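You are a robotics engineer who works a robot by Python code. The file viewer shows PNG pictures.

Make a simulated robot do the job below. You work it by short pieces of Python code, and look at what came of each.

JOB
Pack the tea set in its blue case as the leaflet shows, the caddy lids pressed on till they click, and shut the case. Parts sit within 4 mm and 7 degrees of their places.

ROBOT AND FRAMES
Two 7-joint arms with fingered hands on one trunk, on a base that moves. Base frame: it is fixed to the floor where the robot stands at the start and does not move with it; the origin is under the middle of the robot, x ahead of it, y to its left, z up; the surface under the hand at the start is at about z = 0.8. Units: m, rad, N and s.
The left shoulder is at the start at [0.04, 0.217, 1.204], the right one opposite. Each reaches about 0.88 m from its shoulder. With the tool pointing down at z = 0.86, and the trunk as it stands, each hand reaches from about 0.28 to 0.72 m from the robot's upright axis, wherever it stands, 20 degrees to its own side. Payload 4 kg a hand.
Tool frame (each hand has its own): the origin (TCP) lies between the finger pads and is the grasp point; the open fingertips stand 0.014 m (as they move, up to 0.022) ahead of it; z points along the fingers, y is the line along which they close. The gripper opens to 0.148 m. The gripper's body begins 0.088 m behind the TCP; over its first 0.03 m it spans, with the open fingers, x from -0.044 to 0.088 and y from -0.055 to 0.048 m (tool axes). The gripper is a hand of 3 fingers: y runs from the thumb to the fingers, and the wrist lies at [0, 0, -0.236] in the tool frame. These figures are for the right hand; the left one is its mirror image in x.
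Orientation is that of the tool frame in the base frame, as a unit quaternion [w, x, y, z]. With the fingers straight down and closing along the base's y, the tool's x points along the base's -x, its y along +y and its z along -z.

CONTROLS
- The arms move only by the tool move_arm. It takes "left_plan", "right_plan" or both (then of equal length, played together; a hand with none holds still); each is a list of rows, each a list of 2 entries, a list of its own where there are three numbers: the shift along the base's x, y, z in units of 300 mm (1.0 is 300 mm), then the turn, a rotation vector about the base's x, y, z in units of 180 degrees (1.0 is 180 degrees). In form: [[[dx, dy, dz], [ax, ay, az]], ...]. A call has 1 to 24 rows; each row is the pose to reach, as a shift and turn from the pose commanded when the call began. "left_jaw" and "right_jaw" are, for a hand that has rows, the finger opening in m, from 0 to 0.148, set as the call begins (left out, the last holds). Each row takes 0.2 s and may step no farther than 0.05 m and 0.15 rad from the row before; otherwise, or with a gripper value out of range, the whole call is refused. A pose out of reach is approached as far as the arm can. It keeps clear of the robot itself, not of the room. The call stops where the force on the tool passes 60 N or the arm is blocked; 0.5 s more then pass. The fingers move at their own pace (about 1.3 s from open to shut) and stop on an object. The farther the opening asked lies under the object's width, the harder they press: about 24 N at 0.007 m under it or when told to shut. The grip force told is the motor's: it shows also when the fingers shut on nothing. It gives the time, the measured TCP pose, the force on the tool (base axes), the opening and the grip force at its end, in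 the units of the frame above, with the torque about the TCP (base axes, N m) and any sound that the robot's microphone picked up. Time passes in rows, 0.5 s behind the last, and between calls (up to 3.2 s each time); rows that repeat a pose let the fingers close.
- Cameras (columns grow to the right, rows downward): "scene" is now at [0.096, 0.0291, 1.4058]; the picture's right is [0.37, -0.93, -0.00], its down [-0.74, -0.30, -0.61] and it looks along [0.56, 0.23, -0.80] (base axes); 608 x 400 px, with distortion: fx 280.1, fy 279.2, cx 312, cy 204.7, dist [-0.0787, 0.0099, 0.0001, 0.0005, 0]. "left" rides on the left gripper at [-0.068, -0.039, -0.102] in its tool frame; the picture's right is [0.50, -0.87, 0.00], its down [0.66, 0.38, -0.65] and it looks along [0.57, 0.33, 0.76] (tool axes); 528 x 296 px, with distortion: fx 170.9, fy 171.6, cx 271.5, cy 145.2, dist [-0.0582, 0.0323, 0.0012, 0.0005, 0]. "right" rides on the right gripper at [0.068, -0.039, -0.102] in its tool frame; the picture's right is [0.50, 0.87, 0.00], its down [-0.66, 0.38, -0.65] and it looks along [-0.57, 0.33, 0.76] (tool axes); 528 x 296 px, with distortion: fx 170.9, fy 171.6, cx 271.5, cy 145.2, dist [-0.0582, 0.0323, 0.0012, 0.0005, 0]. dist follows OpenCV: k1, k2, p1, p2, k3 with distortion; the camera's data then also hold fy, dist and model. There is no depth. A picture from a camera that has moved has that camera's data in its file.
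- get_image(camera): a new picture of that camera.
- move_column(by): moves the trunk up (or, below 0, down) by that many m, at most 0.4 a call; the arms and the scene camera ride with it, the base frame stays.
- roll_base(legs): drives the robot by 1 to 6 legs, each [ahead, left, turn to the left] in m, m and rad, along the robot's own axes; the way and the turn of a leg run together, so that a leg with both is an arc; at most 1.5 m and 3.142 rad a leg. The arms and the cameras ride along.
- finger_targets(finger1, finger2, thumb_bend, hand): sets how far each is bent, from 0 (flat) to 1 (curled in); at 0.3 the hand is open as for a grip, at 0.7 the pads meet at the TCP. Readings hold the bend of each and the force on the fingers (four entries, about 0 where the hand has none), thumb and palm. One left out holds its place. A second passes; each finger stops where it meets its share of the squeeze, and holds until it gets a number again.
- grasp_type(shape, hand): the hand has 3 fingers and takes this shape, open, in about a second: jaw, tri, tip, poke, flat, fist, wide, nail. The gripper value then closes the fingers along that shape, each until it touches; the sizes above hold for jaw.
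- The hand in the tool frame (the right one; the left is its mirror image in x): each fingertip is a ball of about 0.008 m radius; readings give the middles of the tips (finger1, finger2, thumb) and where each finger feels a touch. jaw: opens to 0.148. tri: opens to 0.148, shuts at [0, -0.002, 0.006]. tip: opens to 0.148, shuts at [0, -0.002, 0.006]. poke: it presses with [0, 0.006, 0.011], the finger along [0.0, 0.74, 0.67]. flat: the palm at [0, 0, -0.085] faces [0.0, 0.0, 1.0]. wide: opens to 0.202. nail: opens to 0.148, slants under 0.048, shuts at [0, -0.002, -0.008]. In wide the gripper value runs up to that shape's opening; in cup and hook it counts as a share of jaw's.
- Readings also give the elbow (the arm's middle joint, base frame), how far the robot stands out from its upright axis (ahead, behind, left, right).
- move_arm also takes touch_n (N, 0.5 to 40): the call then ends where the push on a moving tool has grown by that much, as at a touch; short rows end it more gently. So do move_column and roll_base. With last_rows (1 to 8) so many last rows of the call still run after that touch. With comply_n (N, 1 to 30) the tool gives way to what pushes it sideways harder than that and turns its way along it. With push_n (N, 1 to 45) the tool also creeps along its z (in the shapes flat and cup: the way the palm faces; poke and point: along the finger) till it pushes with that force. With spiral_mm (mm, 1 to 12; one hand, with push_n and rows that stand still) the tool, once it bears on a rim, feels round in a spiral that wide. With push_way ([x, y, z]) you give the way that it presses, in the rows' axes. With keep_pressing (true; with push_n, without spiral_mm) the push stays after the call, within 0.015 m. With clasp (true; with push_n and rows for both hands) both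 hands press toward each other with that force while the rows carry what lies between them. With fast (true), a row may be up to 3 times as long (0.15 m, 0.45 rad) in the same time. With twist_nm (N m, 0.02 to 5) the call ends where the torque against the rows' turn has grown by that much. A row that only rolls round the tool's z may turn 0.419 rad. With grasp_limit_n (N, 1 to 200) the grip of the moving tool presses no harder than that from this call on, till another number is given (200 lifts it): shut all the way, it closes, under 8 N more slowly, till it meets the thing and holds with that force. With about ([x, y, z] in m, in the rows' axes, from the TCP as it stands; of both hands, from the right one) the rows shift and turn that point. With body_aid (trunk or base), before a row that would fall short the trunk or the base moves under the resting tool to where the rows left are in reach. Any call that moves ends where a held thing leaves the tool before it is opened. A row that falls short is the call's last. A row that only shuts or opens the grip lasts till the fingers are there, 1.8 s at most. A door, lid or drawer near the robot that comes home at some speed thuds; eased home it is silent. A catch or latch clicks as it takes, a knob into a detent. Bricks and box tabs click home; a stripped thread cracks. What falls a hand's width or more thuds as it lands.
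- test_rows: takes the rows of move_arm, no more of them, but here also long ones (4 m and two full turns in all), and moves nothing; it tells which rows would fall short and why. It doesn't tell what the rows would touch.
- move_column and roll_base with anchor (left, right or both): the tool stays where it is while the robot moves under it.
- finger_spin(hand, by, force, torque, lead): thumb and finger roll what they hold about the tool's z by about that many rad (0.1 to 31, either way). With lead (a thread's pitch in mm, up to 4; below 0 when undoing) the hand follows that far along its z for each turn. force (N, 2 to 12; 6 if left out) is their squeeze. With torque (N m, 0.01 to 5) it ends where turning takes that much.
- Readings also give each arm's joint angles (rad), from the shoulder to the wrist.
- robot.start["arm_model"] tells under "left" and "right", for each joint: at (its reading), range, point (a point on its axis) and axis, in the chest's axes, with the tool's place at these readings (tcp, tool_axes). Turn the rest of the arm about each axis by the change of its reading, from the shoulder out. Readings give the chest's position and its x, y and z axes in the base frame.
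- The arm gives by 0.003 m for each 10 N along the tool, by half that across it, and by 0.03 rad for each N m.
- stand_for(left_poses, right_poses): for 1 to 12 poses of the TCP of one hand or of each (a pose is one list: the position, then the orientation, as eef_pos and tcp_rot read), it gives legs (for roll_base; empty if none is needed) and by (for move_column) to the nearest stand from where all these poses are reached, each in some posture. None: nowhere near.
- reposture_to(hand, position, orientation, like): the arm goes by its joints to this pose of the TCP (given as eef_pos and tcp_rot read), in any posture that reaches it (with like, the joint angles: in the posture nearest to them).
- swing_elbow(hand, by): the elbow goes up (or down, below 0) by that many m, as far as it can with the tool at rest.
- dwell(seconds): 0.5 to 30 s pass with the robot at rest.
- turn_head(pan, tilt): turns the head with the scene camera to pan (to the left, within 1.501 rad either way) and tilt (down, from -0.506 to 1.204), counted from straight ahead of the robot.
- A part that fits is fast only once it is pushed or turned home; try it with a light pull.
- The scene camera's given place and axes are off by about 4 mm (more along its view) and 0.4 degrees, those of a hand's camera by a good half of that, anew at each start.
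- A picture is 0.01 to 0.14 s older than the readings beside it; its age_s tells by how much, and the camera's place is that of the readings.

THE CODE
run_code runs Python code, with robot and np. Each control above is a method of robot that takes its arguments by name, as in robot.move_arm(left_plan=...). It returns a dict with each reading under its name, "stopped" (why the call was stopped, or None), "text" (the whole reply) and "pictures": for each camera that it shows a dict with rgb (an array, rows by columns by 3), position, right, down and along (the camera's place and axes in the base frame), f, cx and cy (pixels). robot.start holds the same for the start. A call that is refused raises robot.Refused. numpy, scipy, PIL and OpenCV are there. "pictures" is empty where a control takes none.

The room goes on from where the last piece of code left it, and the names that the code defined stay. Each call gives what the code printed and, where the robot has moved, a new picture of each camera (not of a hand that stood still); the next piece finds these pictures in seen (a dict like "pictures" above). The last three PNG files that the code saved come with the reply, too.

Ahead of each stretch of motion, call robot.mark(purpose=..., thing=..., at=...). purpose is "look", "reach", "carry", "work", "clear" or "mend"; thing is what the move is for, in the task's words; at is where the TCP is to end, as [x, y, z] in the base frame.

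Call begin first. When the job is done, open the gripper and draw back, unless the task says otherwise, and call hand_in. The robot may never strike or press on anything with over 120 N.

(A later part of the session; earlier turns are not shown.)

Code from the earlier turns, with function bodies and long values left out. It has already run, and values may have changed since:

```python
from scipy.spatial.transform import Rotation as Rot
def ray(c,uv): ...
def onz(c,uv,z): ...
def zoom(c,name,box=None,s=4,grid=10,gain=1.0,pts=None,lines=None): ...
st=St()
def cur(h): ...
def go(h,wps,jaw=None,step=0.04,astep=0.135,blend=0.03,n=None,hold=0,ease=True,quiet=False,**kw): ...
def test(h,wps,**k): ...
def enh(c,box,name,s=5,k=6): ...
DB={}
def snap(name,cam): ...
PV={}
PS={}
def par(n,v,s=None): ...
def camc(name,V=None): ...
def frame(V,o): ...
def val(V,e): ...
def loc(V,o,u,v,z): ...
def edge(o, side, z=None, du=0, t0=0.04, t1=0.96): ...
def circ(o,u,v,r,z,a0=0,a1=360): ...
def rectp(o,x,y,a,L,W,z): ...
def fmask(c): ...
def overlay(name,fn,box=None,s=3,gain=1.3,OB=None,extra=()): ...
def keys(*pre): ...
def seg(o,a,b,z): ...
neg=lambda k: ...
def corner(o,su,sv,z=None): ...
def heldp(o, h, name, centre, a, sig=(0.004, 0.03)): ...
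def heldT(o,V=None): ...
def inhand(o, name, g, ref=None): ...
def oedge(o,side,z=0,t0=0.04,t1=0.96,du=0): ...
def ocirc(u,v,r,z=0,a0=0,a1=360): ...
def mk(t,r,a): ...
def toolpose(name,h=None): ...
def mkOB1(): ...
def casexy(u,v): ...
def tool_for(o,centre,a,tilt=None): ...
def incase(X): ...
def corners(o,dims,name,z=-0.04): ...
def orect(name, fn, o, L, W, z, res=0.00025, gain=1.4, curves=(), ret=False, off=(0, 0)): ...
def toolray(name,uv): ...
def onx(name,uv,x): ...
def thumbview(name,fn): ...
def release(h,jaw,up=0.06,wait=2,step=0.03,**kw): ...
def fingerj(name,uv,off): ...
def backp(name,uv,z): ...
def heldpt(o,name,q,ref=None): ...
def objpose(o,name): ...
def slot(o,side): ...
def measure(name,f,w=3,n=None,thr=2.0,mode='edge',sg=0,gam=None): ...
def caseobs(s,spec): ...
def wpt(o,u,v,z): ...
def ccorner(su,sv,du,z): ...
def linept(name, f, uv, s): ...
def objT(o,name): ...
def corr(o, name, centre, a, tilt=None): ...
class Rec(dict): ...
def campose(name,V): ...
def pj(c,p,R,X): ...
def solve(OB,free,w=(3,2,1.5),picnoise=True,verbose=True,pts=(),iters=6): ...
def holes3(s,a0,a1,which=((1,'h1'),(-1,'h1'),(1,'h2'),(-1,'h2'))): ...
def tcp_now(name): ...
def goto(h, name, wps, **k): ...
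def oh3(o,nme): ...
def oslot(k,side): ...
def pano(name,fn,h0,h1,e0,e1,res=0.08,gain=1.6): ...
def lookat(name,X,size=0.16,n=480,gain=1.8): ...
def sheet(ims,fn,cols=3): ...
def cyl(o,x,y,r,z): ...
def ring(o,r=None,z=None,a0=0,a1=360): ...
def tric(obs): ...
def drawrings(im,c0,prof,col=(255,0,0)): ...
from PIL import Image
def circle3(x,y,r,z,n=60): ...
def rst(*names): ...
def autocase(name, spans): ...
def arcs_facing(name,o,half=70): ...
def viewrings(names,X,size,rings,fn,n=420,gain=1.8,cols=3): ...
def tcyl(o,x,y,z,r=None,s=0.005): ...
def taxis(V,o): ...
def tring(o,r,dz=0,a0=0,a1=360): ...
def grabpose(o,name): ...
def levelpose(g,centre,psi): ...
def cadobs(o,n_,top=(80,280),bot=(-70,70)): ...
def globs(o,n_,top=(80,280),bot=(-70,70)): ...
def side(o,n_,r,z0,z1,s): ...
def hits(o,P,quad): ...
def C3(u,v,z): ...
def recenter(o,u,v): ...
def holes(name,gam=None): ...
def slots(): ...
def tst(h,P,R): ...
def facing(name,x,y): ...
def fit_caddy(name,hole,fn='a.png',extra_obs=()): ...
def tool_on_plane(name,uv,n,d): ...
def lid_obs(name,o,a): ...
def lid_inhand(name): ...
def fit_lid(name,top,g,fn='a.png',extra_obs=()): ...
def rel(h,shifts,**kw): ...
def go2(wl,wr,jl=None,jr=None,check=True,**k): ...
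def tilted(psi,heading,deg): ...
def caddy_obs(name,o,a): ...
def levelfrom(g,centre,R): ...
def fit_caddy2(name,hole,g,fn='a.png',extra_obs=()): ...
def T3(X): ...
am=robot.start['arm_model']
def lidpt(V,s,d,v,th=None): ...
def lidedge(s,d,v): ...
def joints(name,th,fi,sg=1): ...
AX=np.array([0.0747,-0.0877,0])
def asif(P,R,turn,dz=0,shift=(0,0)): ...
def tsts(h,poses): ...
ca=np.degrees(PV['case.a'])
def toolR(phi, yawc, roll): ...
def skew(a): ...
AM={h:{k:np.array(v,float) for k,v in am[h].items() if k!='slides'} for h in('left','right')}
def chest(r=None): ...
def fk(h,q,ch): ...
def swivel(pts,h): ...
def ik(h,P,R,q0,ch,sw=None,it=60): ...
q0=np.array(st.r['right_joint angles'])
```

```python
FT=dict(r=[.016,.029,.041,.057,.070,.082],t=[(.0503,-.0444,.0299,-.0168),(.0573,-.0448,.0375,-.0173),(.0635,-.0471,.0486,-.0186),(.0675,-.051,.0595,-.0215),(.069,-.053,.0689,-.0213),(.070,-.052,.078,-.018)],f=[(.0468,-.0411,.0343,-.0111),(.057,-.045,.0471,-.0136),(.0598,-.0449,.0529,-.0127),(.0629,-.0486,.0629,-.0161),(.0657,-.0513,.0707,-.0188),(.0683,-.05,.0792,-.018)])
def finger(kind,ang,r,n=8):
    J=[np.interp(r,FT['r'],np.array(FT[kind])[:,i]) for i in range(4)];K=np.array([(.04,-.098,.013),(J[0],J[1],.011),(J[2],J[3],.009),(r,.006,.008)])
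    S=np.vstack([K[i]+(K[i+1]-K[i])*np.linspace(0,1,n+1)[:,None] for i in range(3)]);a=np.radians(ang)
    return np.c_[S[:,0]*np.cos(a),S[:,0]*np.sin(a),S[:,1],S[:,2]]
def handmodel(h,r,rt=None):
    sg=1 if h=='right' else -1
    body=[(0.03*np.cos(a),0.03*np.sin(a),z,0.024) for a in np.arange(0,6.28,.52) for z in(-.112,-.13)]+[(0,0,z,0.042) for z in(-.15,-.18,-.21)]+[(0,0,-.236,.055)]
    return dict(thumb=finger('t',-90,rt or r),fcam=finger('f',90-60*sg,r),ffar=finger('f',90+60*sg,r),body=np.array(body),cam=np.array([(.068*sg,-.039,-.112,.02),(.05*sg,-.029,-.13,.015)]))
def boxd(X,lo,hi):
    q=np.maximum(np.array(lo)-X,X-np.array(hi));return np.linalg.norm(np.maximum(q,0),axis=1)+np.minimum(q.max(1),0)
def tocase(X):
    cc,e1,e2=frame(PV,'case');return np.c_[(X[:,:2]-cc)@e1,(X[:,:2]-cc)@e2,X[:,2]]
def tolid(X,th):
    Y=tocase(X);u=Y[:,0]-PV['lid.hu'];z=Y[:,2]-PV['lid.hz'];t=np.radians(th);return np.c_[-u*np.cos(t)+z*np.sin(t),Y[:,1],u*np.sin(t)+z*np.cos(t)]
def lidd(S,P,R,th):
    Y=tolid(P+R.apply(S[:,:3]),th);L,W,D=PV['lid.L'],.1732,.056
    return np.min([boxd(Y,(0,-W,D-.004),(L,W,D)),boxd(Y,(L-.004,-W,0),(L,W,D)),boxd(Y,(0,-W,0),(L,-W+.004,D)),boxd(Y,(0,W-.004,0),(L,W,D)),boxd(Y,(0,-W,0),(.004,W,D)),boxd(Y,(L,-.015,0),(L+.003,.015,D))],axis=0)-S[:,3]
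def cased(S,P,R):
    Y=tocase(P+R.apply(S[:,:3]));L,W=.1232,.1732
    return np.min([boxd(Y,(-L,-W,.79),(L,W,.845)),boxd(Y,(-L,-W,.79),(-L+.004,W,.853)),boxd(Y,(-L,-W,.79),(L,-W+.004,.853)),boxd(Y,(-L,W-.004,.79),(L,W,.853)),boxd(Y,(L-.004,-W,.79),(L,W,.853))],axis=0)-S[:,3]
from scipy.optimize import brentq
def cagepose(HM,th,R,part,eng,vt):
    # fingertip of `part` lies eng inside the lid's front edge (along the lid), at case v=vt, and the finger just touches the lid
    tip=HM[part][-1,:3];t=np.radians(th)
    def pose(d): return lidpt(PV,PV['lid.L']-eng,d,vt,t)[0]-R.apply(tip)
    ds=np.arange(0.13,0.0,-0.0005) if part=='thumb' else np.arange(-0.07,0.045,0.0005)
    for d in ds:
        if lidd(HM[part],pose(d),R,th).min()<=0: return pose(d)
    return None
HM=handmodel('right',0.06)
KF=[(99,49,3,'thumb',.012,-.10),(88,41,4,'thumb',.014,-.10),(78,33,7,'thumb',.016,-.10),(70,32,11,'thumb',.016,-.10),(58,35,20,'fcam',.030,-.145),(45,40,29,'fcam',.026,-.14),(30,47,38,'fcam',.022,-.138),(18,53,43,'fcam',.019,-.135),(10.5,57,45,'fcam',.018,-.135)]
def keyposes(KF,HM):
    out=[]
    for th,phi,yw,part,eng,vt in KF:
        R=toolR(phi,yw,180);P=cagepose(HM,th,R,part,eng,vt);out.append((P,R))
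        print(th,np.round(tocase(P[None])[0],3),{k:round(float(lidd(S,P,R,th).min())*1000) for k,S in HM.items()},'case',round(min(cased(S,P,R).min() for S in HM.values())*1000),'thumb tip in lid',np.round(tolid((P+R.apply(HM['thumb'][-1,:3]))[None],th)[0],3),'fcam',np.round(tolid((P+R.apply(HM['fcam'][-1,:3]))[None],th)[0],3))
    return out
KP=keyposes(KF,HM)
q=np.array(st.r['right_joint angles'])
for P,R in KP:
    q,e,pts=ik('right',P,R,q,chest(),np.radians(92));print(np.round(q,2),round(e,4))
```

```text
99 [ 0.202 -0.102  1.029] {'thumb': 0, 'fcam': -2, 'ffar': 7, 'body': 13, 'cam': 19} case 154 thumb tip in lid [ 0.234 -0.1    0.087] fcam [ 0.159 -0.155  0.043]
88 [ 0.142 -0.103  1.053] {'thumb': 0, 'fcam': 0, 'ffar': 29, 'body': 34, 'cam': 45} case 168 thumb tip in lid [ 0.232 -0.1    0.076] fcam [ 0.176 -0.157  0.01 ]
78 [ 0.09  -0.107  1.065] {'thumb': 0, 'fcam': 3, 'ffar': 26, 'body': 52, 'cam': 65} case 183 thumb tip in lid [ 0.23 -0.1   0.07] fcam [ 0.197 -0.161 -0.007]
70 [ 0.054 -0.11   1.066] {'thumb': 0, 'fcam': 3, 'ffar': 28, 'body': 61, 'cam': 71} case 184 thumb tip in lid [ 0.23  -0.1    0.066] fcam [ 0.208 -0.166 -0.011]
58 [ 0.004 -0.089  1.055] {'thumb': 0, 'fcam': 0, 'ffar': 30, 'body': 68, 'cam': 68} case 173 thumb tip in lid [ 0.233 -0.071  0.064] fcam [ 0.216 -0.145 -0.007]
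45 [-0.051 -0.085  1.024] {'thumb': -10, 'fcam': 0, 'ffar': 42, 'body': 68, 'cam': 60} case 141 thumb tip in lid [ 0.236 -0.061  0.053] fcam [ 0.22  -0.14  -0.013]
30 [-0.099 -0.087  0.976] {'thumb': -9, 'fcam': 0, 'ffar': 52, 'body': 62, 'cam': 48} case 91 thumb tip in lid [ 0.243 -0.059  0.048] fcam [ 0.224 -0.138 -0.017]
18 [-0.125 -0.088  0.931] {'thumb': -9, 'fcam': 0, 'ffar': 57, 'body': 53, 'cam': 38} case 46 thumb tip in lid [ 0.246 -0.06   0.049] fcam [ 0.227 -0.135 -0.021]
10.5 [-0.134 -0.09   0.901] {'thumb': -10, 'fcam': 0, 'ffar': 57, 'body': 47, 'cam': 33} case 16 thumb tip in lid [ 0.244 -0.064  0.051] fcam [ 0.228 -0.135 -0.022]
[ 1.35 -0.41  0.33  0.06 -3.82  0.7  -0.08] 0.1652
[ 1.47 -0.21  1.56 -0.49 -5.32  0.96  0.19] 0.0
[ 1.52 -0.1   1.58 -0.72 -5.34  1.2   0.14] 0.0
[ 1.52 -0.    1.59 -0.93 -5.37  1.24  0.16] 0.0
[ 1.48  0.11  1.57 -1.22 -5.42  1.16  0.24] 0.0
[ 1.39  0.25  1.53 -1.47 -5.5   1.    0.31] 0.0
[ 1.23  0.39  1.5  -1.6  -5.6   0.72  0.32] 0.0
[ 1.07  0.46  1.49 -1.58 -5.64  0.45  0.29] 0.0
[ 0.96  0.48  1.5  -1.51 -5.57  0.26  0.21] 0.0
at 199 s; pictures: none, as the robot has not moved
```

```python
HM=handmodel('right',0.048,0.078)
KF=[(99,49,3,'thumb',.010,-.105),(88,40,4,'thumb',.013,-.105),(78,32,7,'thumb',.016,-.10),(70,31,11,'thumb',.016,-.095),(58,34,20,'fcam',.028,-.14),(45,38,29,'fcam',.025,-.138),(30,44,37,'fcam',.022,-.136),(18,49,42,'fcam',.020,-.135),(10.5,52,44,'fcam',.019,-.135)]
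KP=keyposes(KF,HM)
print(tsts('right',[([0.55,-0.17,1.14],KP[0][1])]+KP))
P,R=KP[-1]
print('turn',tsts('right',[([0.55,-0.17,1.14],KP[0][1])]+KP+[asif(P,R,t) for t in(-10,-20,-30,-38,-45)]))
q=np.array(st.r['right_joint angles'])
for P_,R_ in KP[2:]+[asif(P,R,t) for t in(-10,-20,-30,-38,-45)]:
    q,e,pts=ik('right',P_,R_,q,chest(),np.radians(92));print(np.round(q,2),round(e,4),np.round(pts[[3,5]]-AX,3).tolist())
```

```text
99 [ 0.233 -0.108  1.011] {'thumb': 0, 'fcam': -10, 'ffar': -11, 'body': -23, 'cam': 1} case 156 thumb tip in lid [ 0.236 -0.105  0.13 ] fcam [ 0.15  -0.15   0.078]
88 [ 0.133 -0.109  1.044] {'thumb': 0, 'fcam': 4, 'ffar': 39, 'body': 32, 'cam': 39} case 163 thumb tip in lid [ 0.233 -0.105  0.081] fcam [ 0.17  -0.152  0.004]
78 [ 0.078 -0.108  1.057] {'thumb': 0, 'fcam': 16, 'ffar': 37, 'body': 52, 'cam': 60} case 179 thumb tip in lid [ 0.23  -0.1    0.073] fcam [ 0.194 -0.152 -0.017]
70 [ 0.041 -0.108  1.058] {'thumb': 0, 'fcam': 19, 'ffar': 37, 'body': 61, 'cam': 68} case 181 thumb tip in lid [ 0.23  -0.095  0.07 ] fcam [ 0.208 -0.152 -0.021]
58 [ 0.003 -0.095  1.053] {'thumb': 12, 'fcam': 0, 'ffar': 24, 'body': 67, 'cam': 67} case 176 thumb tip in lid [ 0.232 -0.072  0.079] fcam [ 0.218 -0.14  -0.006]
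45 [-0.05  -0.094  1.02 ] {'thumb': 3, 'fcam': 0, 'ffar': 34, 'body': 64, 'cam': 56} case 143 thumb tip in lid [ 0.23  -0.063  0.067] fcam [ 0.221 -0.138 -0.013]
30 [-0.096 -0.095  0.969] {'thumb': -5, 'fcam': 0, 'ffar': 41, 'body': 55, 'cam': 42} case 88 thumb tip in lid [ 0.231 -0.059  0.059] fcam [ 0.224 -0.136 -0.019]
18 [-0.119 -0.097  0.922] {'thumb': -8, 'fcam': 0, 'ffar': 45, 'body': 44, 'cam': 31} case 43 thumb tip in lid [ 0.229 -0.059  0.056] fcam [ 0.226 -0.135 -0.024]
10.5 [-0.127 -0.098  0.89 ] {'thumb': -9, 'fcam': 0, 'ffar': 46, 'body': 36, 'cam': 25} case 12 thumb tip in lid [ 0.226 -0.061  0.055] fcam [ 0.227 -0.135 -0.028]
right hand would fall short: row 2, 3 (row 2: the arm is stretched; short by 0.038 m and 0.0 rad; another posture of the arm reaches the last pose; with body_aid the robot looks for a place from which the rows are in reach)
turn right hand would fall short: row 2, 3, 15 (row 2: the arm is stretched; short by 0.038 m and 0.0 rad; another posture of the arm reaches the last pose; with body_aid the robot looks for a place from which the rows are in reach)
[ 1.51  0.09 -1.56  1.16 -2.36  1.31  0.36] 0.0 [[0.408, -0.225, 1.265], [0.567, 0.004, 1.257]]
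[ 1.51  0.18 -1.56  1.36 -2.38  1.36  0.38] 0.0 [[0.407, -0.259, 1.265], [0.539, -0.013, 1.26]]
[ 1.48  0.28 -1.57  1.59 -2.41  1.29  0.4 ] 0.0 [[0.401, -0.295, 1.257], [0.501, -0.034, 1.249]]
[ 1.4   0.41 -1.6   1.82 -2.5   1.16  0.43] 0.0 [[0.384, -0.343, 1.227], [0.455, -0.074, 1.206]]
[ 1.25  0.54 -1.65  1.95 -2.64  0.94  0.46] 0.0 [[0.353, -0.386, 1.181], [0.416, -0.117, 1.139]]
[ 1.1   0.6  -1.66  1.93 -2.72  0.71  0.44] 0.0 [[0.324, -0.407, 1.142], [0.399, -0.146, 1.077]]
[ 1.01  0.62 -1.66  1.86 -2.74  0.56  0.43] 0.0 [[0.307, -0.412, 1.118], [0.394, -0.159, 1.035]]
[ 1.09  0.42 -1.74  1.72 -2.51  0.48  0.26] 0.0 [[0.347, -0.345, 1.123], [0.415, -0.089, 1.035]]
[ 1.13  0.21 -1.79  1.56 -2.2   0.43 -0.01] 0.0 [[0.368, -0.273, 1.127], [0.424, -0.015, 1.035]]
[ 1.15  0.01 -1.83  1.39 -1.83  0.42 -0.39] 0.0 [[0.373, -0.199, 1.131], [0.421, 0.059, 1.035]]
[ 1.15 -0.15 -1.86  1.24 -1.55  0.45 -0.71] 0.0 [[0.365, -0.141, 1.134], [0.408, 0.117, 1.035]]
[ 1.14 -0.29 -1.89  1.11 -1.34  0.51 -0.97] 0.0 [[0.349, -0.091, 1.136], [0.391, 0.166, 1.035]]
at 199 s; pictures: scene
```

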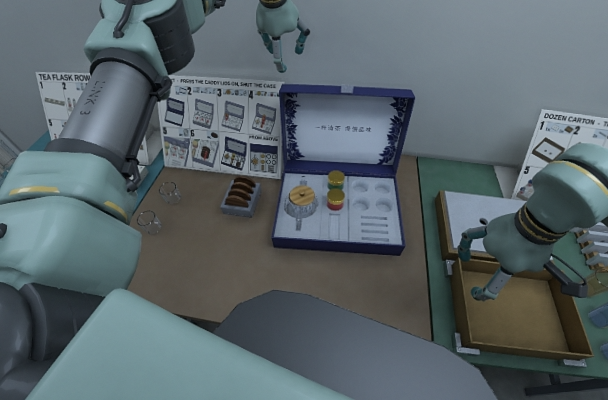

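```python
cyl('cC',0.8863,0.1237,0.025,0.856);cyl('cD',0.8891,-0.0203,0.025,0.856)
solve([('L56',ring(o,r='cup.R',z='cup.z'),dict(mode='dark',thr=3)) for o in('cC','cD')],['cC.x','cC.y','cD.x','cD.y'],w=(2.5,1.5),picnoise=False)
LT=tric([('L56',(255.5,70)),('S36',(282.5,81.5))]);LB=np.ravel(onz(camc('L56'),(260,133),0.80));print('leaflet right top',LT,'bottom',LB)
LT=np.ravel(LT[0] if isinstance(LT,tuple) else LT);print(T3(LT),T3(LB))
def totab(X):
    cc,e1,e2=frame(PV,'tab');return np.c_[(X[:,:2]-cc)@e1,(X[:,:2]-cc)@e2,X[:,2]]
lt,lb=totab(LT[None])[0],totab(LB[None])[0]
def envd(S,P,R):
    Y=totab(P+R.apply(S[:,:3]));wall=0.322-Y[:,0]
    a=np.array([lt[0]-lb[0],lt[2]-lb[2]]);Lf=np.linalg.norm(a);a/=Lf;s=(Y[:,0]-lb[0])*a[0]+(Y[:,2]-lb[2])*a[1];n=(Y[:,0]-lb[0])*a[1]-(Y[:,2]-lb[2])*a[0]
    leaf=np.minimum(boxd(np.c_[s,Y[:,1],n],(0,0.018,0),(Lf,0.42,0.008)),boxd(Y,(0.135,0.018,0.79),(0.33,0.42,0.812)))
    return wall-S[:,3],leaf-S[:,3],Y[:,2]-0.799-S[:,3]
def clear(h,P,R,r,th):
    H=handmodel(h,r);S=np.vstack(list(H.values()));w,l,t=envd(S,P,R)
    return dict(lid=lidd(S,P,R,th).min(),case=cased(S,P,R).min(),wall=w.min(),leaf=l.min(),tab=t.min())
def mm(d): return {k:int(round(v*1000)) for k,v in d.items()}
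def gripose(X,ztip,psi,hd,tl):
    R=tilted(psi,hd,tl);return np.array([X[0],X[1],ztip])-R.apply([0,0,.006]),R
CC=(PV['cC.x'],PV['cC.y']);CD=(PV['cD.x'],PV['cD.y']);SC=np.array([0.8205,0.222])
for tl in(10,14,18):
    for psi in(200,215,230,250):
        print(tl,psi,'D',mm(clear('left',*gripose(CD,.844,psi,-7,tl),.04,10.5)),'C',mm(clear('left',*gripose(CC,.844,psi,6,tl),.04,10.5)))
for tl in(5,10,14): print('scoop',tl,mm(clear('left',*gripose(SC+[0.0025,-0.006],.809,112.5,22,tl),.036,10.5)))
for turn,dz in((-38,0),(-38,-0.08),(-42,0),(-42,-0.05),(-34,-0.1)):
    print(turn,dz,'right',tsts('right',[([0.55,-0.17,1.14],KP[2][1])]+KP[2:]+[asif(*KP[-1],turn*k/4,dz*k/4) for k in range(1,5)])[:110])
    for tl in(10,14):
        print('   ',tl,'D',tsts('left',[asif(*gripose(CD,1.0,215,-7,tl+8),turn,dz),asif(*gripose(CD,.844,215,-7,tl),turn,dz)])[:100],'| C',tsts('left',[asif(*gripose(CC,1.0,250,6,tl+8),turn,dz),asif(*gripose(CC,.844,250,6,tl),turn,dz)])[:100])
```

```text
median |res| px: {'L56': 0.16} lost [] pts []
cC.x=883.0(0.6)  cC.y=116.7(0.4)  cD.x=884.1(0.4)  cD.y=-24.4(0.4)
leaflet right top (array([0.8558, 0.3019, 1.0629]), [array([-1.5,  0.3]), array([0.7, 0. ])]) bottom [0.7046 0.2718 0.8   ]
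[[0.2784 0.019  1.0629]] [[0.1243 0.0229 0.8   ]]
10 200 D {'lid': 19, 'case': 38, 'wall': 24, 'leaf': 225, 'tab': 31} C {'lid': 53, 'case': 77, 'wall': -6, 'leaf': 97, 'tab': 32}
10 215 D {'lid': 9, 'case': 27, 'wall': 28, 'leaf': 219, 'tab': 30} C {'lid': 49, 'case': 65, 'wall': -2, 'leaf': 88, 'tab': 31}
10 230 D {'lid': 1, 'case': 19, 'wall': 36, 'leaf': 219, 'tab': 30} C {'lid': 42, 'case': 57, 'wall': 6, 'leaf': 86, 'tab': 30}
10 250 D {'lid': -4, 'case': 14, 'wall': 51, 'leaf': 229, 'tab': 30} C {'lid': 36, 'case': 51, 'wall': 22, 'leaf': 94, 'tab': 30}
14 200 D {'lid': 15, 'case': 35, 'wall': 28, 'leaf': 222, 'tab': 29} C {'lid': 45, 'case': 73, 'wall': -1, 'leaf': 94, 'tab': 30}
14 215 D {'lid': 5, 'case': 24, 'wall': 32, 'leaf': 216, 'tab': 28} C {'lid': 45, 'case': 61, 'wall': 3, 'leaf': 86, 'tab': 29}
14 230 D {'lid': -2, 'case': 16, 'wall': 39, 'leaf': 217, 'tab': 27} C {'lid': 38, 'case': 53, 'wall': 11, 'leaf': 85, 'tab': 28}
14 250 D {'lid': -8, 'case': 11, 'wall': 55, 'leaf': 227, 'tab': 28} C {'lid': 33, 'case': 47, 'wall': 26, 'leaf': 93, 'tab': 27}
18 200 D {'lid': 10, 'case': 32, 'wall': 32, 'leaf': 219, 'tab': 27} C {'lid': 37, 'case': 69, 'wall': 3, 'leaf': 91, 'tab': 28}
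18 215 D {'lid': 1, 'case': 21, 'wall': 36, 'leaf': 214, 'tab': 25} C {'lid': 37, 'case': 57, 'wall': 7, 'leaf': 84, 'tab': 26}
18 230 D {'lid': -6, 'case': 13, 'wall': 43, 'leaf': 215, 'tab': 25} C {'lid': 34, 'case': 49, 'wall': 15, 'leaf': 84, 'tab': 25}
18 250 D {'lid': -11, 'case': 8, 'wall': 58, 'leaf': 225, 'tab': 25} C {'lid': 29, 'case': 43, 'wall': 29, 'leaf': 93, 'tab': 25}
scoop 5 {'lid': 22, 'case': 25, 'wall': 11, 'leaf': 24, 'tab': -1}
scoop 10 {'lid': 12, 'case': 22, 'wall': 22, 'leaf': 25, 'tab': -3}
scoop 14 {'lid': 3, 'case': 19, 'wall': 31, 'leaf': 27, 'tab': -6}
-38 0 right every row is in reach
    10 D every row is in reach | C every row is in reach
    14 D every row is in reach | C every row is in reach
-38 -0.08 right every row is in reach
    10 D every row is in reach | C every row is in reach
    14 D every row is in reach | C every row is in reach
-42 0 right every row is in reach
    10 D every row is in reach | C every row is in reach
    14 D every row is in reach | C every row is in reach
-42 -0.05 right every row is in reach
    10 D every row is in reach | C every row is in reach
    14 D every row is in reach | C every row is in reach
-34 -0.1 right every row is in reach
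    10 D every row is in reach | C every row is in reach
    14 D every row is in reach | C every row is in reach
at 199 s; pictures: scene
```

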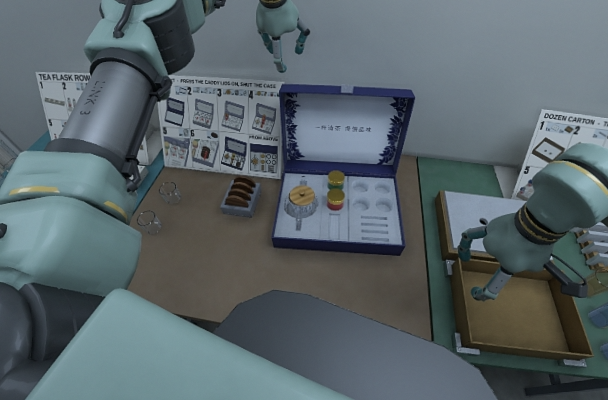

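```python
def support(name,uv):
    c=camc(name);r=DB[name]['r'];b=r['robot x, y, heading'];o=c['position']-[b[0],b[1],0];d=np.ravel(ray(c,uv));t=-(o[:2]@d[:2])/(d[:2]@d[:2]);X=o+t*d
    return round(np.degrees(np.arctan2(X[1],X[0]))),round(np.hypot(X[0],X[1]),3),round(X[2],2)
ims=[]
for n_,box in(('L36',(0,120,180,290)),('R29',(348,0,528,170)),('R24',(348,0,528,230)),('L52',(0,100,180,270)),('L31',(90,100,270,270)),('L28',(130,140,400,296))):
    zoom(DB[n_],'t.png',box,3,20,2.8);ims.append(Image.open('t.png').copy().crop((0,0,700,600)))
W=Image.new('RGB',(1700,1200))
for i,im in enumerate(ims): W.paste(im,((i%3)*550,(i//3)*600))
W.save('a.png')
```

```text
at 199 s; pictures: t.png, a.png
```

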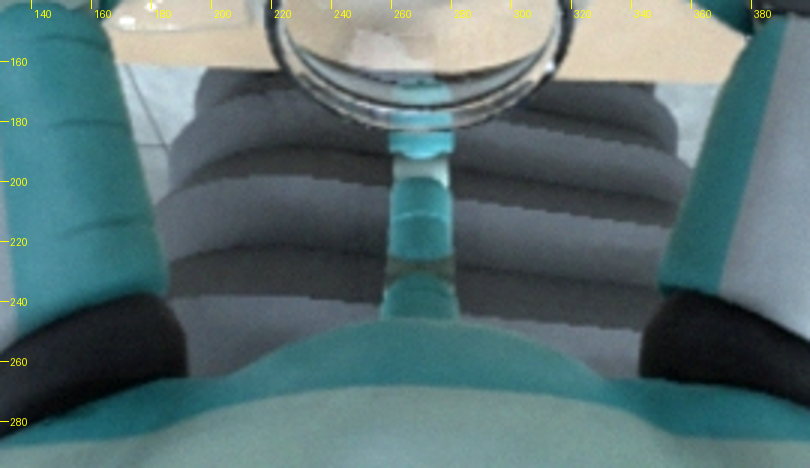

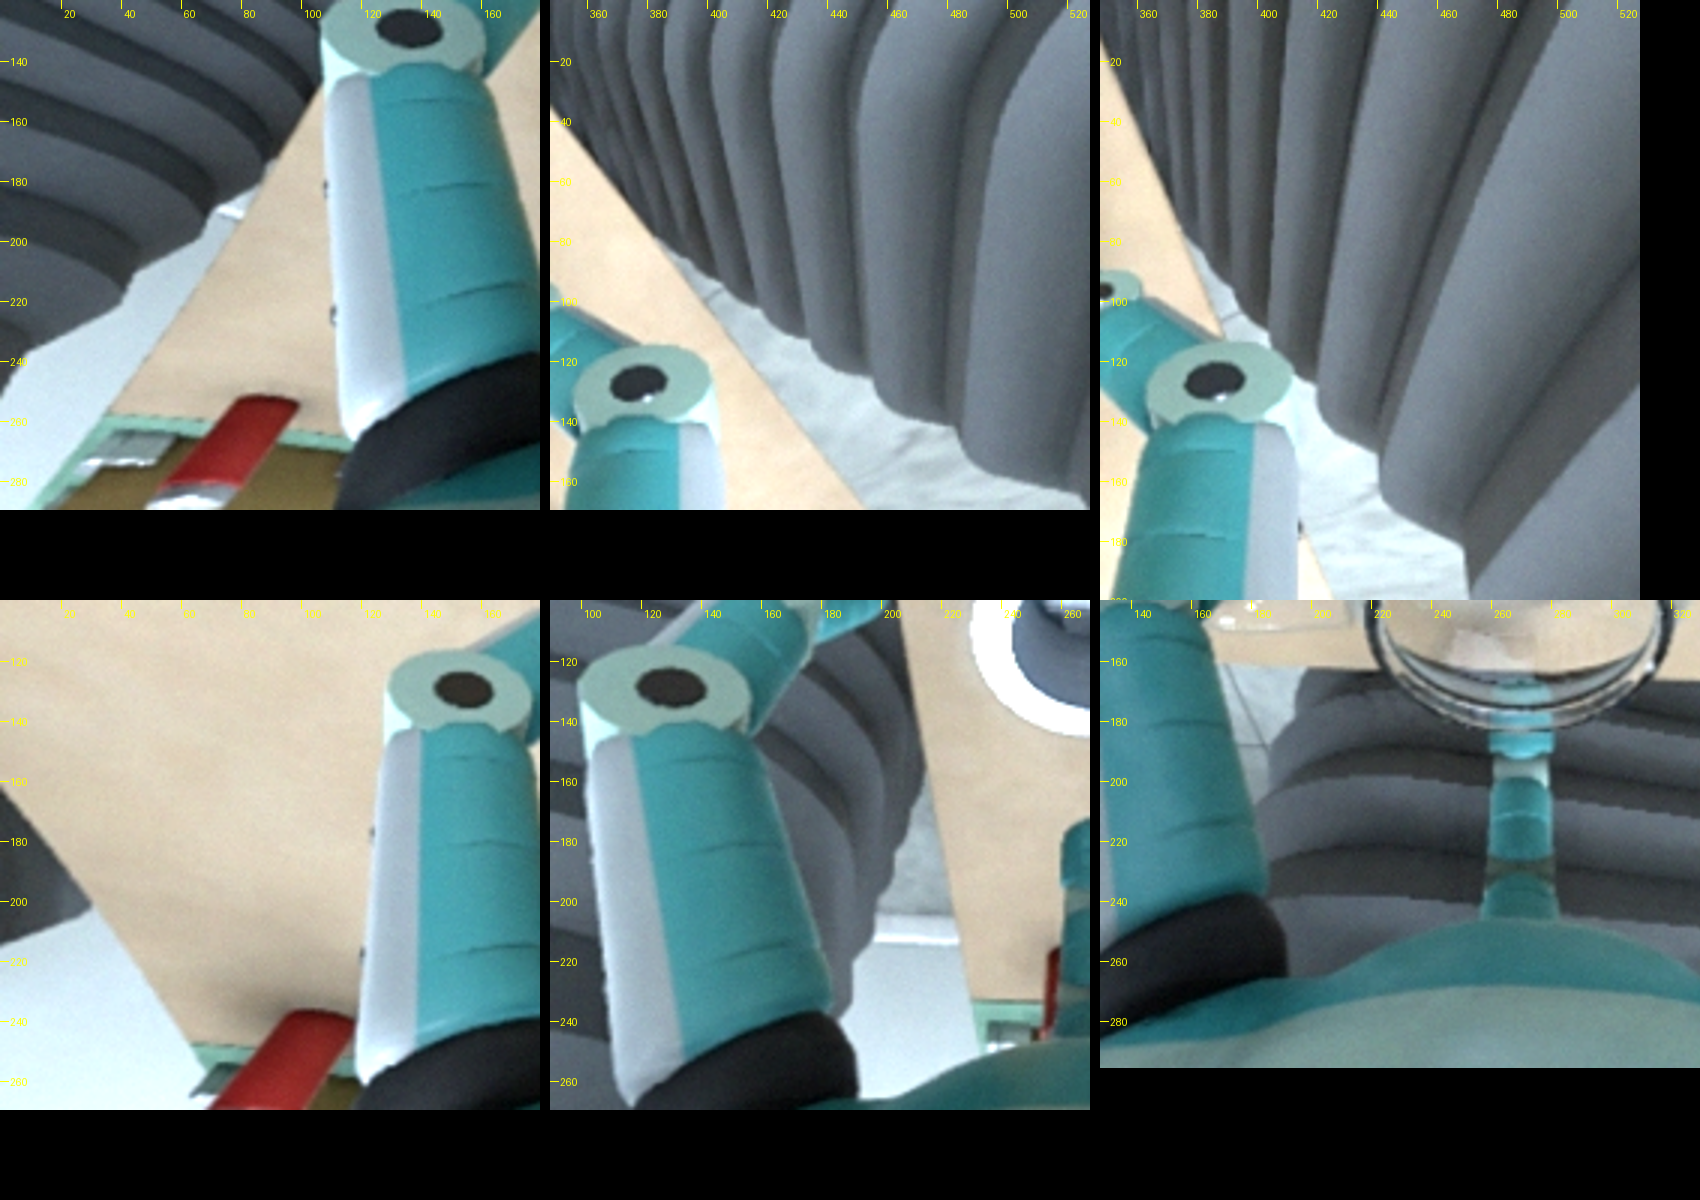

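```python
for n_,pp in(('L36',[(86,179),(67,198),(40,221)]),('R29',[(408,99),(420,109),(437,120),(459,136),(488,154)]),('R24',[(383,94),(396,106),(424,141),(443,169)]),('L52',[(10,211)]),('L31',[(213,163),(205,185),(198,207),(189,234)]),('L28',[(196,170),(186,190),(347,172),(355,184)])):
    print(n_,[support(n_,uv) for uv in pp])
```

```text
L36 [(6, np.float64(0.202), np.float64(0.68)), (6, np.float64(0.206), np.float64(0.73)), (6, np.float64(0.206), np.float64(0.79))]
R29 [(23, np.float64(0.218), np.float64(0.77)), (23, np.float64(0.22), np.float64(0.81)), (23, np.float64(0.218), np.float64(0.86)), (23, np.float64(0.219), np.float64(0.91)), (23, np.float64(0.218), np.float64(0.95))]
R24 [(21, np.float64(0.221), np.float64(0.69)), (23, np.float64(0.216), np.float64(0.73)), (23, np.float64(0.214), np.float64(0.82)), (22, np.float64(0.216), np.float64(0.86))]
L52 [(-15, np.float64(0.208), np.float64(0.79))]
L31 [(-8, np.float64(0.204), np.float64(0.71)), (-8, np.float64(0.203), np.float64(0.77)), (-8, np.float64(0.204), np.float64(0.82)), (-8, np.float64(0.205), np.float64(0.87))]
L28 [(75, np.float64(0.178), np.float64(0.68)), (75, np.float64(0.18), np.float64(0.74)), (-44, np.float64(0.221), np.float64(0.71)), (-43, np.float64(0.226), np.float64(0.74))]
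at 199 s; pictures: none, as the robot has not moved
```

```python
FT['r'].append(.105);FT['t'].append((.078,-.055,.094,-.026));FT['f'].append((.076,-.053,.094,-.026))
def thumbpose(HM,th,R,e,vt):
    B=lidpt(PV,PV['lid.L'],0.056,vt,np.radians(th))[0]
    for y in np.arange(-0.01,-0.11,-0.0005):
        P=B-R.apply([0,y,0.006-e])
        if lidd(HM['thumb'],P,R,th).min()<=0: return P
def report(th,HM,P,R):
    print(th,np.round(tocase(P[None])[0],3),{k:round(float(lidd(S,P,R,th).min())*1000) for k,S in HM.items()},'case',round(min(cased(S,P,R).min() for S in HM.values())*1000),'wall',round(min(envd(S,P,R)[0].min() for S in HM.values())*1000),'T',np.round(tolid((P+R.apply(HM['thumb'][-1,:3]))[None],th)[0],3),'F',np.round(tolid((P+R.apply(HM['fcam'][-1,:3]))[None],th)[0],3))
HA=handmodel('right',0.055);HB=handmodel('right',0.05,0.103)
K1=[]
for th,phi,yw,e,vt in((99,48,3,.019,-.10),(90,41,3,.019,-.10),(80,34,4,.018,-.10),(70,29,7,.018,-.10)):
    R=toolR(phi,yw,180);P=thumbpose(HA,th,R,e,vt);K1.append((P,R));report(th,HA,P,R)
R=toolR(30,12,180);P=cagepose(HA,61,R,'fcam',.028,-.145);K1.append((P,R));report(61,HA,P,R);report(61,HB,P,R)
K2=[]
for th,phi,yw,eng,vt in((52,34,22,.026,-.14),(42,39,30,.024,-.138),(30,44,37,.022,-.136),(19,49,42,.020,-.135),(11,53,44,.019,-.135)):
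    R=toolR(phi,yw,180);P=cagepose(HB,th,R,'fcam',eng,vt);K2.append((P,R));report(th,HB,P,R)
P,R=K1[0];yv=R.apply([0,1,0]);zv=R.apply([0,0,1])
PRE=[(P-0.035*yv-0.075*zv,R),(P-0.022*yv-0.02*zv,R),(P-0.006*yv+0.002*zv,R)]
for P_,R_ in PRE: report(99,HA,P_,R_)
print(tsts('right',[([0.6,-0.17,1.14],R)]+PRE+K1+K2))
for turn,bk in((-38,0.015),(-41,0.015)):
    sh=-bk*np.array([np.cos(PV['tab.a']),np.sin(PV['tab.a'])])
    print(turn,'right',tsts('right',[([0.55,-0.17,1.14],K1[2][1])]+K1[2:]+K2+[asif(*K2[-1],turn*k/4,0,sh*k/4) for k in range(1,5)])[:110])
    for tl in(7,10,13):
        print('   ',tl,'D',tsts('left',[asif(*gripose(CD,1.0,200,-7,tl+8),turn,0,sh),asif(*gripose(CD,.844,200,-7,tl),turn,0,sh)])[:100],'| C',tsts('left',[asif(*gripose(CC,1.0,250,6,tl+8),turn,0,sh),asif(*gripose(CC,.844,250,6,tl),turn,0,sh)])[:100])
    for tl in(3,6,9): print('   scoop',tl,tsts('left',[asif(*gripose(SC,1.0,112.5,16,tl+5),turn,0,sh),asif(*gripose(SC,.809,112.5,16,tl),turn,0,sh)])[:100])
```

```text
99 [ 0.194 -0.101  1.042] {'thumb': 0, 'fcam': 2, 'ffar': 16, 'body': 27, 'cam': 34} case 166 wall 51 T [ 0.241 -0.099  0.075] F [ 0.172 -0.15   0.033]
90 [ 0.151 -0.101  1.057] {'thumb': 0, 'fcam': 4, 'ffar': 26, 'body': 37, 'cam': 49} case 174 wall 90 T [ 0.236 -0.099  0.073] F [ 0.182 -0.15   0.013]
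80 [ 0.102 -0.102  1.068] {'thumb': 0, 'fcam': 8, 'ffar': 20, 'body': 52, 'cam': 67} case 188 wall 135 T [ 0.233 -0.099  0.069] F [ 0.198 -0.151 -0.003]
70 [ 0.055 -0.104  1.07 ] {'thumb': 0, 'fcam': 8, 'ffar': 19, 'body': 65, 'cam': 74} case 191 wall 180 T [ 0.23  -0.098  0.065] F [ 0.215 -0.154 -0.01 ]
61 [ 0.022 -0.094  1.06 ] {'thumb': 2, 'fcam': 0, 'ffar': 18, 'body': 68, 'cam': 69} case 181 wall 215 T [ 0.225 -0.084  0.066] F [ 0.218 -0.145 -0.007]
61 [ 0.022 -0.094  1.06 ] {'thumb': 37, 'fcam': -1, 'ffar': 15, 'body': 68, 'cam': 69} case 183 wall 175 T [ 0.227 -0.075  0.113] F [ 0.219 -0.14  -0.005]
52 [-0.021 -0.093  1.039] {'thumb': 28, 'fcam': 0, 'ffar': 28, 'body': 67, 'cam': 62} case 162 wall 227 T [ 0.226 -0.06   0.099] F [ 0.22 -0.14 -0.01]
42 [-0.06  -0.093  1.012] {'thumb': 22, 'fcam': 0, 'ffar': 36, 'body': 64, 'cam': 54} case 133 wall 276 T [ 0.228 -0.051  0.089] F [ 0.222 -0.138 -0.014]
30 [-0.096 -0.093  0.97 ] {'thumb': 18, 'fcam': 0, 'ffar': 43, 'body': 56, 'cam': 43} case 88 wall 323 T [ 0.228 -0.046  0.082] F [ 0.224 -0.136 -0.019]
19 [-0.119 -0.095  0.927] {'thumb': 15, 'fcam': 0, 'ffar': 47, 'body': 46, 'cam': 32} case 47 wall 355 T [ 0.226 -0.047  0.079] F [ 0.226 -0.135 -0.023]
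11 [-0.128 -0.097  0.894] {'thumb': 15, 'fcam': 0, 'ffar': 47, 'body': 39, 'cam': 27} case 15 wall 369 T [ 0.222 -0.05   0.079] F [ 0.227 -0.135 -0.026]
99 [ 0.161 -0.103  1.119] {'thumb': 57, 'fcam': 3, 'ffar': 8, 'body': 102, 'cam': 117} case 234 wall 83 T [ 0.311 -0.101  0.031] F [ 0.242 -0.151 -0.011]
99 [ 0.194 -0.101  1.072] {'thumb': 20, 'fcam': 3, 'ffar': 16, 'body': 47, 'cam': 63} case 194 wall 51 T [ 0.27  -0.099  0.07 ] F [ 0.202 -0.15   0.028]
99 [ 0.199 -0.101  1.046] {'thumb': 6, 'fcam': 2, 'ffar': 11, 'body': 25, 'cam': 35} case 170 wall 45 T [ 0.245 -0.099  0.08 ] F [ 0.176 -0.149  0.038]
every row is in reach
-38 right every row is in reach
    7 D left hand would fall short: row 2 (row 2: the arm is stretched; short by 0.043 m and 0.035 rad; the  | C left hand would fall short: row 2 (row 2: the arm is stretched; short by 0.039 m and 0.035 rad; the 
    10 D left hand would fall short: row 2 (row 2: the arm is stretched; short by 0.017 m and 0.017 rad; the  | C left hand would fall short: row 2 (row 2: the arm is stretched; short by 0.016 m and 0.017 rad; the 
    13 D every row is in reach | C every row is in reach
   scoop 3 left hand would fall short: row 2 (row 2: the arm is stretched; short by 0.011 m and 0.0 rad; the la
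   scoop 6 every row is in reach
   scoop 9 every row is in reach
-41 right every row is in reach
    7 D left hand would fall short: row 2 (row 2: the arm is stretched; short by 0.025 m and 0.017 rad; the  | C left hand would fall short: row 2 (row 2: the arm is stretched; short by 0.027 m and 0.017 rad; the 
    10 D every row is in reach | C left hand would fall short: row 2 (row 2: the arm is stretched; short by 0.003 m and 0.0 rad; the la
    13 D every row is in reach | C every row is in reach
   scoop 3 every row is in reach
   scoop 6 every row is in reach
   scoop 9 every row is in reach
at 199 s; pictures: scene
```

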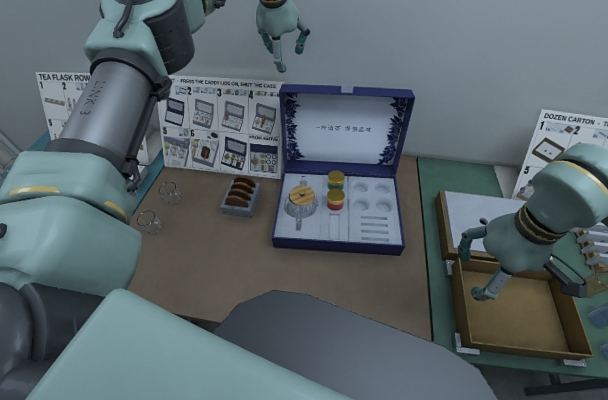

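```python
K1=[]
for th,phi,yw,e,vt in((99,48,3,.019,-.088),(90,41,3,.019,-.088),(80,34,4,.018,-.088),(70,29,7,.018,-.088)):
    R=toolR(phi,yw,180);P=thumbpose(HA,th,R,e,vt);K1.append((P,R));report(th,HA,P,R)
R=toolR(30,12,180);P=cagepose(HA,61,R,'fcam',.028,-.14);K1.append((P,R));report(61,HA,P,R)
P,R=K1[0];yv=R.apply([0,1,0]);zv=R.apply([0,0,1])
PRE=[(P-0.010*yv-0.085*zv,R),(P-0.010*yv-0.04*zv,R),(P-0.009*yv,R)]
for P_,R_ in PRE: report(99,HA,P_,R_)
t=tsts('right',[([0.6,-0.17,1.14],R)]+PRE+K1+K2);print(t)
wps=[(C3(0.03,-0.13,1.13),toolR(36,3,150)),PRE[0]]
r=test('right',wps,blend=0.04)
if 'every row' in t and 'every row' in r['text']:
    robot.mark(purpose='reach',thing='case lid',at=[float(x) for x in K1[0][0]])
    go('right',wps,jaw=0.094,blend=0.04)
    for n_,c_ in(('R30','right'),('S37','scene')): snap(n_,c_);DB[n_]['open']=False;DB[n_]['masks']=[]
    overlay('R30','a.png',(60,20,480,296),3,1.8,OB=[],extra=[lidedge(1,0,(-1,1)),lidedge(1,1,(-1,1)),lidedge((0,1),0,-1),lidedge(1,(0,1),-1)])
```

```text
99 [ 0.194 -0.089  1.042] {'thumb': 0, 'fcam': 11, 'ffar': 16, 'body': 27, 'cam': 34} case 166 wall 52 T [ 0.241 -0.087  0.075] F [ 0.172 -0.138  0.033]
90 [ 0.151 -0.089  1.057] {'thumb': 0, 'fcam': 16, 'ffar': 26, 'body': 37, 'cam': 49} case 174 wall 91 T [ 0.236 -0.087  0.073] F [ 0.182 -0.138  0.013]
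80 [ 0.102 -0.09   1.068] {'thumb': 0, 'fcam': 13, 'ffar': 20, 'body': 52, 'cam': 67} case 189 wall 136 T [ 0.233 -0.087  0.069] F [ 0.198 -0.139 -0.003]
70 [ 0.055 -0.092  1.07 ] {'thumb': 0, 'fcam': 8, 'ffar': 19, 'body': 65, 'cam': 74} case 192 wall 181 T [ 0.23  -0.086  0.065] F [ 0.215 -0.142 -0.01 ]
61 [ 0.022 -0.089  1.06 ] {'thumb': 2, 'fcam': 0, 'ffar': 18, 'body': 68, 'cam': 69} case 182 wall 216 T [ 0.225 -0.079  0.066] F [ 0.218 -0.14  -0.007]
99 [ 0.137 -0.092  1.107] {'thumb': 41, 'fcam': 28, 'ffar': 33, 'body': 112, 'cam': 118} case 221 wall 108 T [ 0.296 -0.09   0.009] F [ 0.227 -0.14  -0.033]
99 [ 0.171 -0.09   1.077] {'thumb': 17, 'fcam': 19, 'ffar': 29, 'body': 67, 'cam': 75} case 194 wall 75 T [ 0.271 -0.088  0.047] F [ 0.202 -0.139  0.005]
99 [ 0.2   -0.089  1.049] {'thumb': 8, 'fcam': 6, 'ffar': 11, 'body': 27, 'cam': 39} case 174 wall 46 T [ 0.249 -0.087  0.08 ] F [ 0.18  -0.137  0.038]
right hand would fall short: row 4 (row 4: the arm is stretched; short by 0.004 m and 0.0 rad; another posture of the arm reaches the last pose; with body_aid the robot looks for a place from which the rows are in reach)
15 rows: every row is in reach
right fingertips at the last pose, as now bent (base frame): [[0.81, -0.032, 1.089], [0.787, 0.029, 1.089], [0.835, 0.011, 1.131]]
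at 199 s; pictures: scene
```

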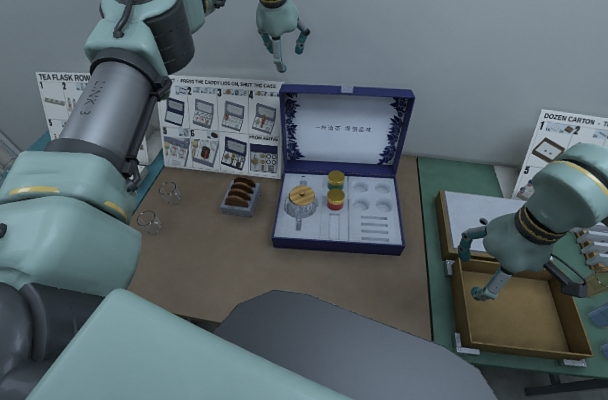

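```python
K1=[]
for th,phi,yw,e,vt in((99,51,5,.019,-.088),(90,43,5,.019,-.088),(80,35,5,.018,-.088),(70,29,7,.018,-.088)):
    R=toolR(phi,yw,180);P=thumbpose(HA,th,R,e,vt);K1.append((P,R));report(th,HA,P,R)
R=toolR(30,12,180);P=cagepose(HA,61,R,'fcam',.028,-.14);K1.append((P,R));report(61,HA,P,R)
P,R=K1[0];yv=R.apply([0,1,0]);zv=R.apply([0,0,1])
PRE=[(P-0.009*yv-0.085*zv,R),(P-0.009*yv-0.04*zv,R),(P-0.007*yv,R)]
for P_,R_ in PRE: report(99,HA,P_,R_)
t=tsts('right',[([0.6,-0.17,1.14],R)]+PRE+K1+K2);print(t)
wps=[(C3(0.03,-0.13,1.13),toolR(36,3,150)),PRE[0]]
r=test('right',wps,blend=0.04)
if 'every row' in t and 'every row' in r['text']:
    robot.mark(purpose='reach',thing='case lid',at=[float(x) for x in K1[0][0]])
    go('right',wps,jaw=0.094,blend=0.04)
    for n_,c_ in(('R30','right'),('S37','scene')): snap(n_,c_);DB[n_]['open']=False;DB[n_]['masks']=[]
    overlay('R30','a.png',(60,20,480,296),3,1.8,OB=[],extra=[lidedge(1,0,(-1,1)),lidedge(1,1,(-1,1)),lidedge((0,1),0,-1),lidedge(1,(0,1),-1)])
```

```text
99 [ 0.196 -0.09   1.041] {'thumb': 0, 'fcam': 6, 'ffar': 14, 'body': 25, 'cam': 31} case 165 wall 52 T [ 0.242 -0.086  0.075] F [ 0.171 -0.138  0.038]
90 [ 0.152 -0.09   1.056] {'thumb': 0, 'fcam': 13, 'ffar': 28, 'body': 35, 'cam': 47} case 173 wall 91 T [ 0.237 -0.086  0.073] F [ 0.18  -0.139  0.017]
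80 [ 0.103 -0.091  1.068] {'thumb': 0, 'fcam': 13, 'ffar': 21, 'body': 51, 'cam': 66} case 188 wall 136 T [ 0.233 -0.087  0.069] F [ 0.197 -0.14  -0.001]
70 [ 0.055 -0.092  1.07 ] {'thumb': 0, 'fcam': 8, 'ffar': 19, 'body': 65, 'cam': 74} case 192 wall 181 T [ 0.23  -0.086  0.065] F [ 0.215 -0.142 -0.01 ]
61 [ 0.022 -0.089  1.06 ] {'thumb': 2, 'fcam': 0, 'ffar': 18, 'body': 68, 'cam': 69} case 182 wall 216 T [ 0.225 -0.079  0.066] F [ 0.218 -0.14  -0.007]
99 [ 0.136 -0.095  1.102] {'thumb': 38, 'fcam': 29, 'ffar': 37, 'body': 109, 'cam': 114} case 216 wall 111 T [ 0.292 -0.092  0.006] F [ 0.222 -0.144 -0.03 ]
99 [ 0.171 -0.092  1.074] {'thumb': 15, 'fcam': 15, 'ffar': 33, 'body': 65, 'cam': 71} case 190 wall 77 T [ 0.27  -0.089  0.045] F [ 0.199 -0.141  0.008]
99 [ 0.201 -0.089  1.047] {'thumb': 6, 'fcam': 2, 'ffar': 10, 'body': 25, 'cam': 34} case 171 wall 47 T [ 0.248 -0.086  0.079] F [ 0.177 -0.138  0.042]
every row is in reach
15 rows: every row is in reach
right fingertips at the last pose, as now bent (base frame): [[0.812, -0.035, 1.084], [0.787, 0.025, 1.084], [0.833, 0.009, 1.128]]
t 202.5 stopped: None base [0.0747, -0.0877, -0.002] chest [0.0827, -0.0925, 1.2873]
  right [0.8076, -0.0002, 1.1015] yaw -157.2 z [ 0.715  0.298 -0.633] F [0.1, 0.1, 0.2] M [0.03, 0.0, 0.02] gap 0.094 gf 0.0 bend [0.45, 0.44, 0.45] ff [0.0, 0.0, 0.0, 0.0, 0.0, 0.0]
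    tips [[0.0468, 0.0274, 0.0055], [-0.0484, 0.0279, 0.0062], [0.0007, -0.0555, 0.0064]] q [1.583, 0.072, -1.714, 1.192, -2.525, 0.991, 0.792]
   ["right joints allow a turn about the tool's z of: [2.618, -4.363]"]
at 203 s; pictures: scene, right, a.png
```

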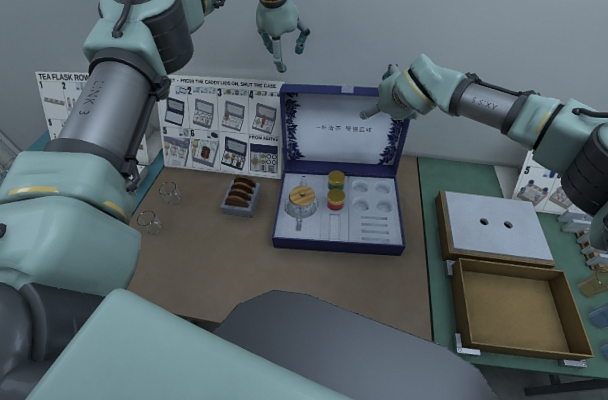

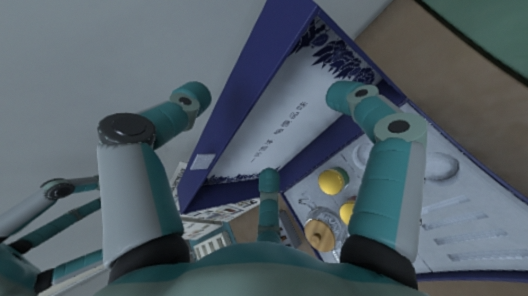

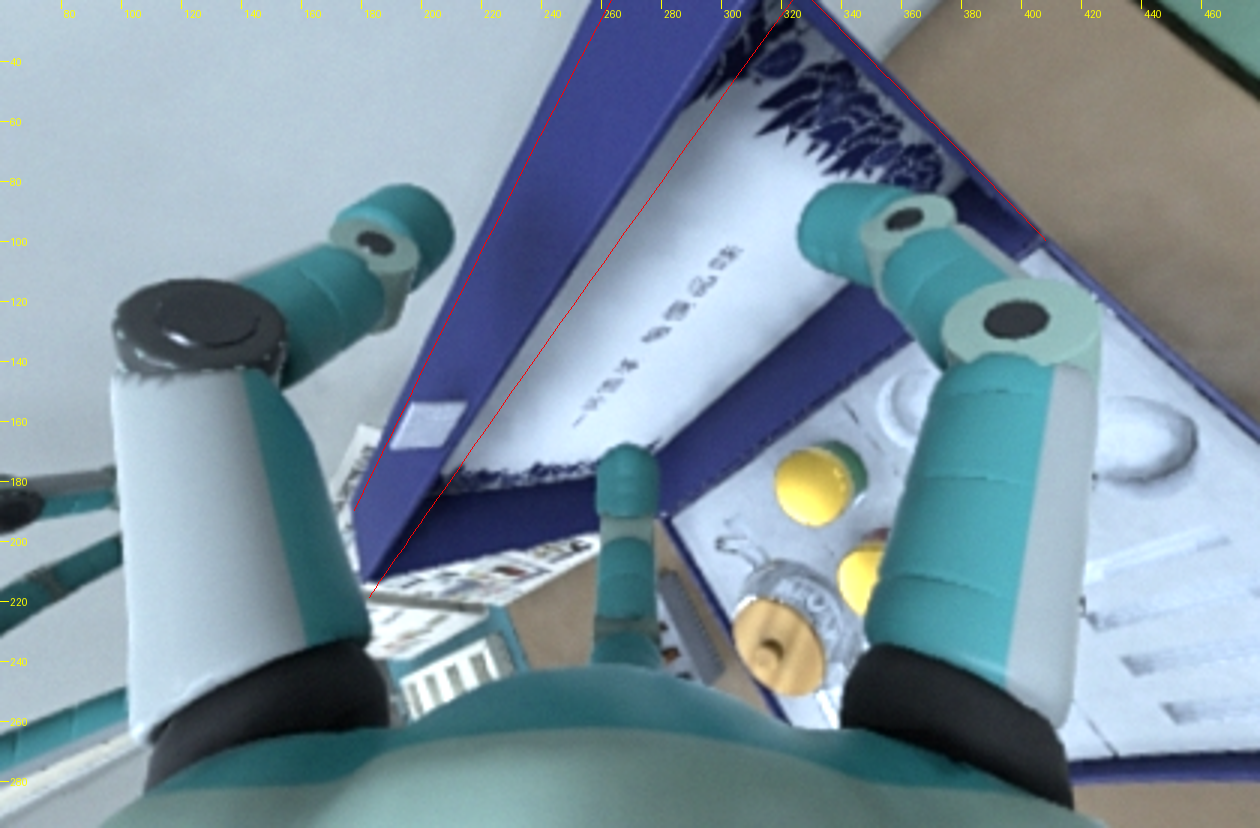

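```python
rst('L56','S36')
PV['lid.a']=np.radians(100);PS['lid.L']=(0.2464,0.01);PV['lid.L']=0.256;PV['lid.D']=0.052
def lp(s,d,v): return lambda V: lidpt(V,V['lid.L']*s,V['lid.D']*d,V['case.W']/2*v)[0]
OB=[('R30',lidedge(1,1,(-0.6,0.9)),dict(thr=10)),('R30',lidedge(1,0,(-0.55,0.3)),dict(thr=10)),('L56',lidedge(1,1,(0.6,0.98)),dict(thr=4)),('L56',lidedge(1,1,(-0.98,-0.3)),dict(thr=4)),('L56',lidedge(1,0,(0.35,0.85)),dict(thr=4)),('L56',lidedge(1,0,(-0.98,-0.3)),dict(thr=4)),
('S36',lidedge(1,1,(0.15,0.98)),dict(thr=8)),('S36',lidedge(1,1,(-0.98,-0.15)),dict(thr=8)),('S36',lidedge((0.1,0.95),0,-1),dict(thr=8)),('R30',lidedge((0.1,0.7),0,-1),dict(thr=8))]
solve(OB,['lid.a','lid.D','lid.L'],w=(12,6,3,2))
overlay('R30','a.png',(140,0,440,230),4,1.8,extra=[lidedge((0,1),0,1),lidedge(1,(0,1),1),lidedge(0,0,(-1,1)),lidedge(0,1,(-1,1))])
overlay('S36','b.png',(265,70,435,200),7,1.5,extra=[lidedge((0,1),0,1),lidedge(1,(0,1),1),lidedge(0,0,(-1,1)),lidedge(0,1,(-1,1)),lidedge(1,0,(-1,1))])
print(tcp_now('R30'),toolpose('R30')[0],tcp_now('L56'),toolpose('L56')[0])
```

```text
median |res| px: {'L56': 0.3, 'R30': 0.16, 'S36': 0.07} lost [] pts []
lid.a=99.58(0.10)  lid.D=54.5(0.3)  lid.L=250.3(0.8)
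[0.8081 0.001  1.1009] [ 0.8079 -0.0001  1.1021] [0.8105 0.2704 1.1705] [0.8117 0.2708 1.1692]
at 203 s; pictures: a.png, b.png
```

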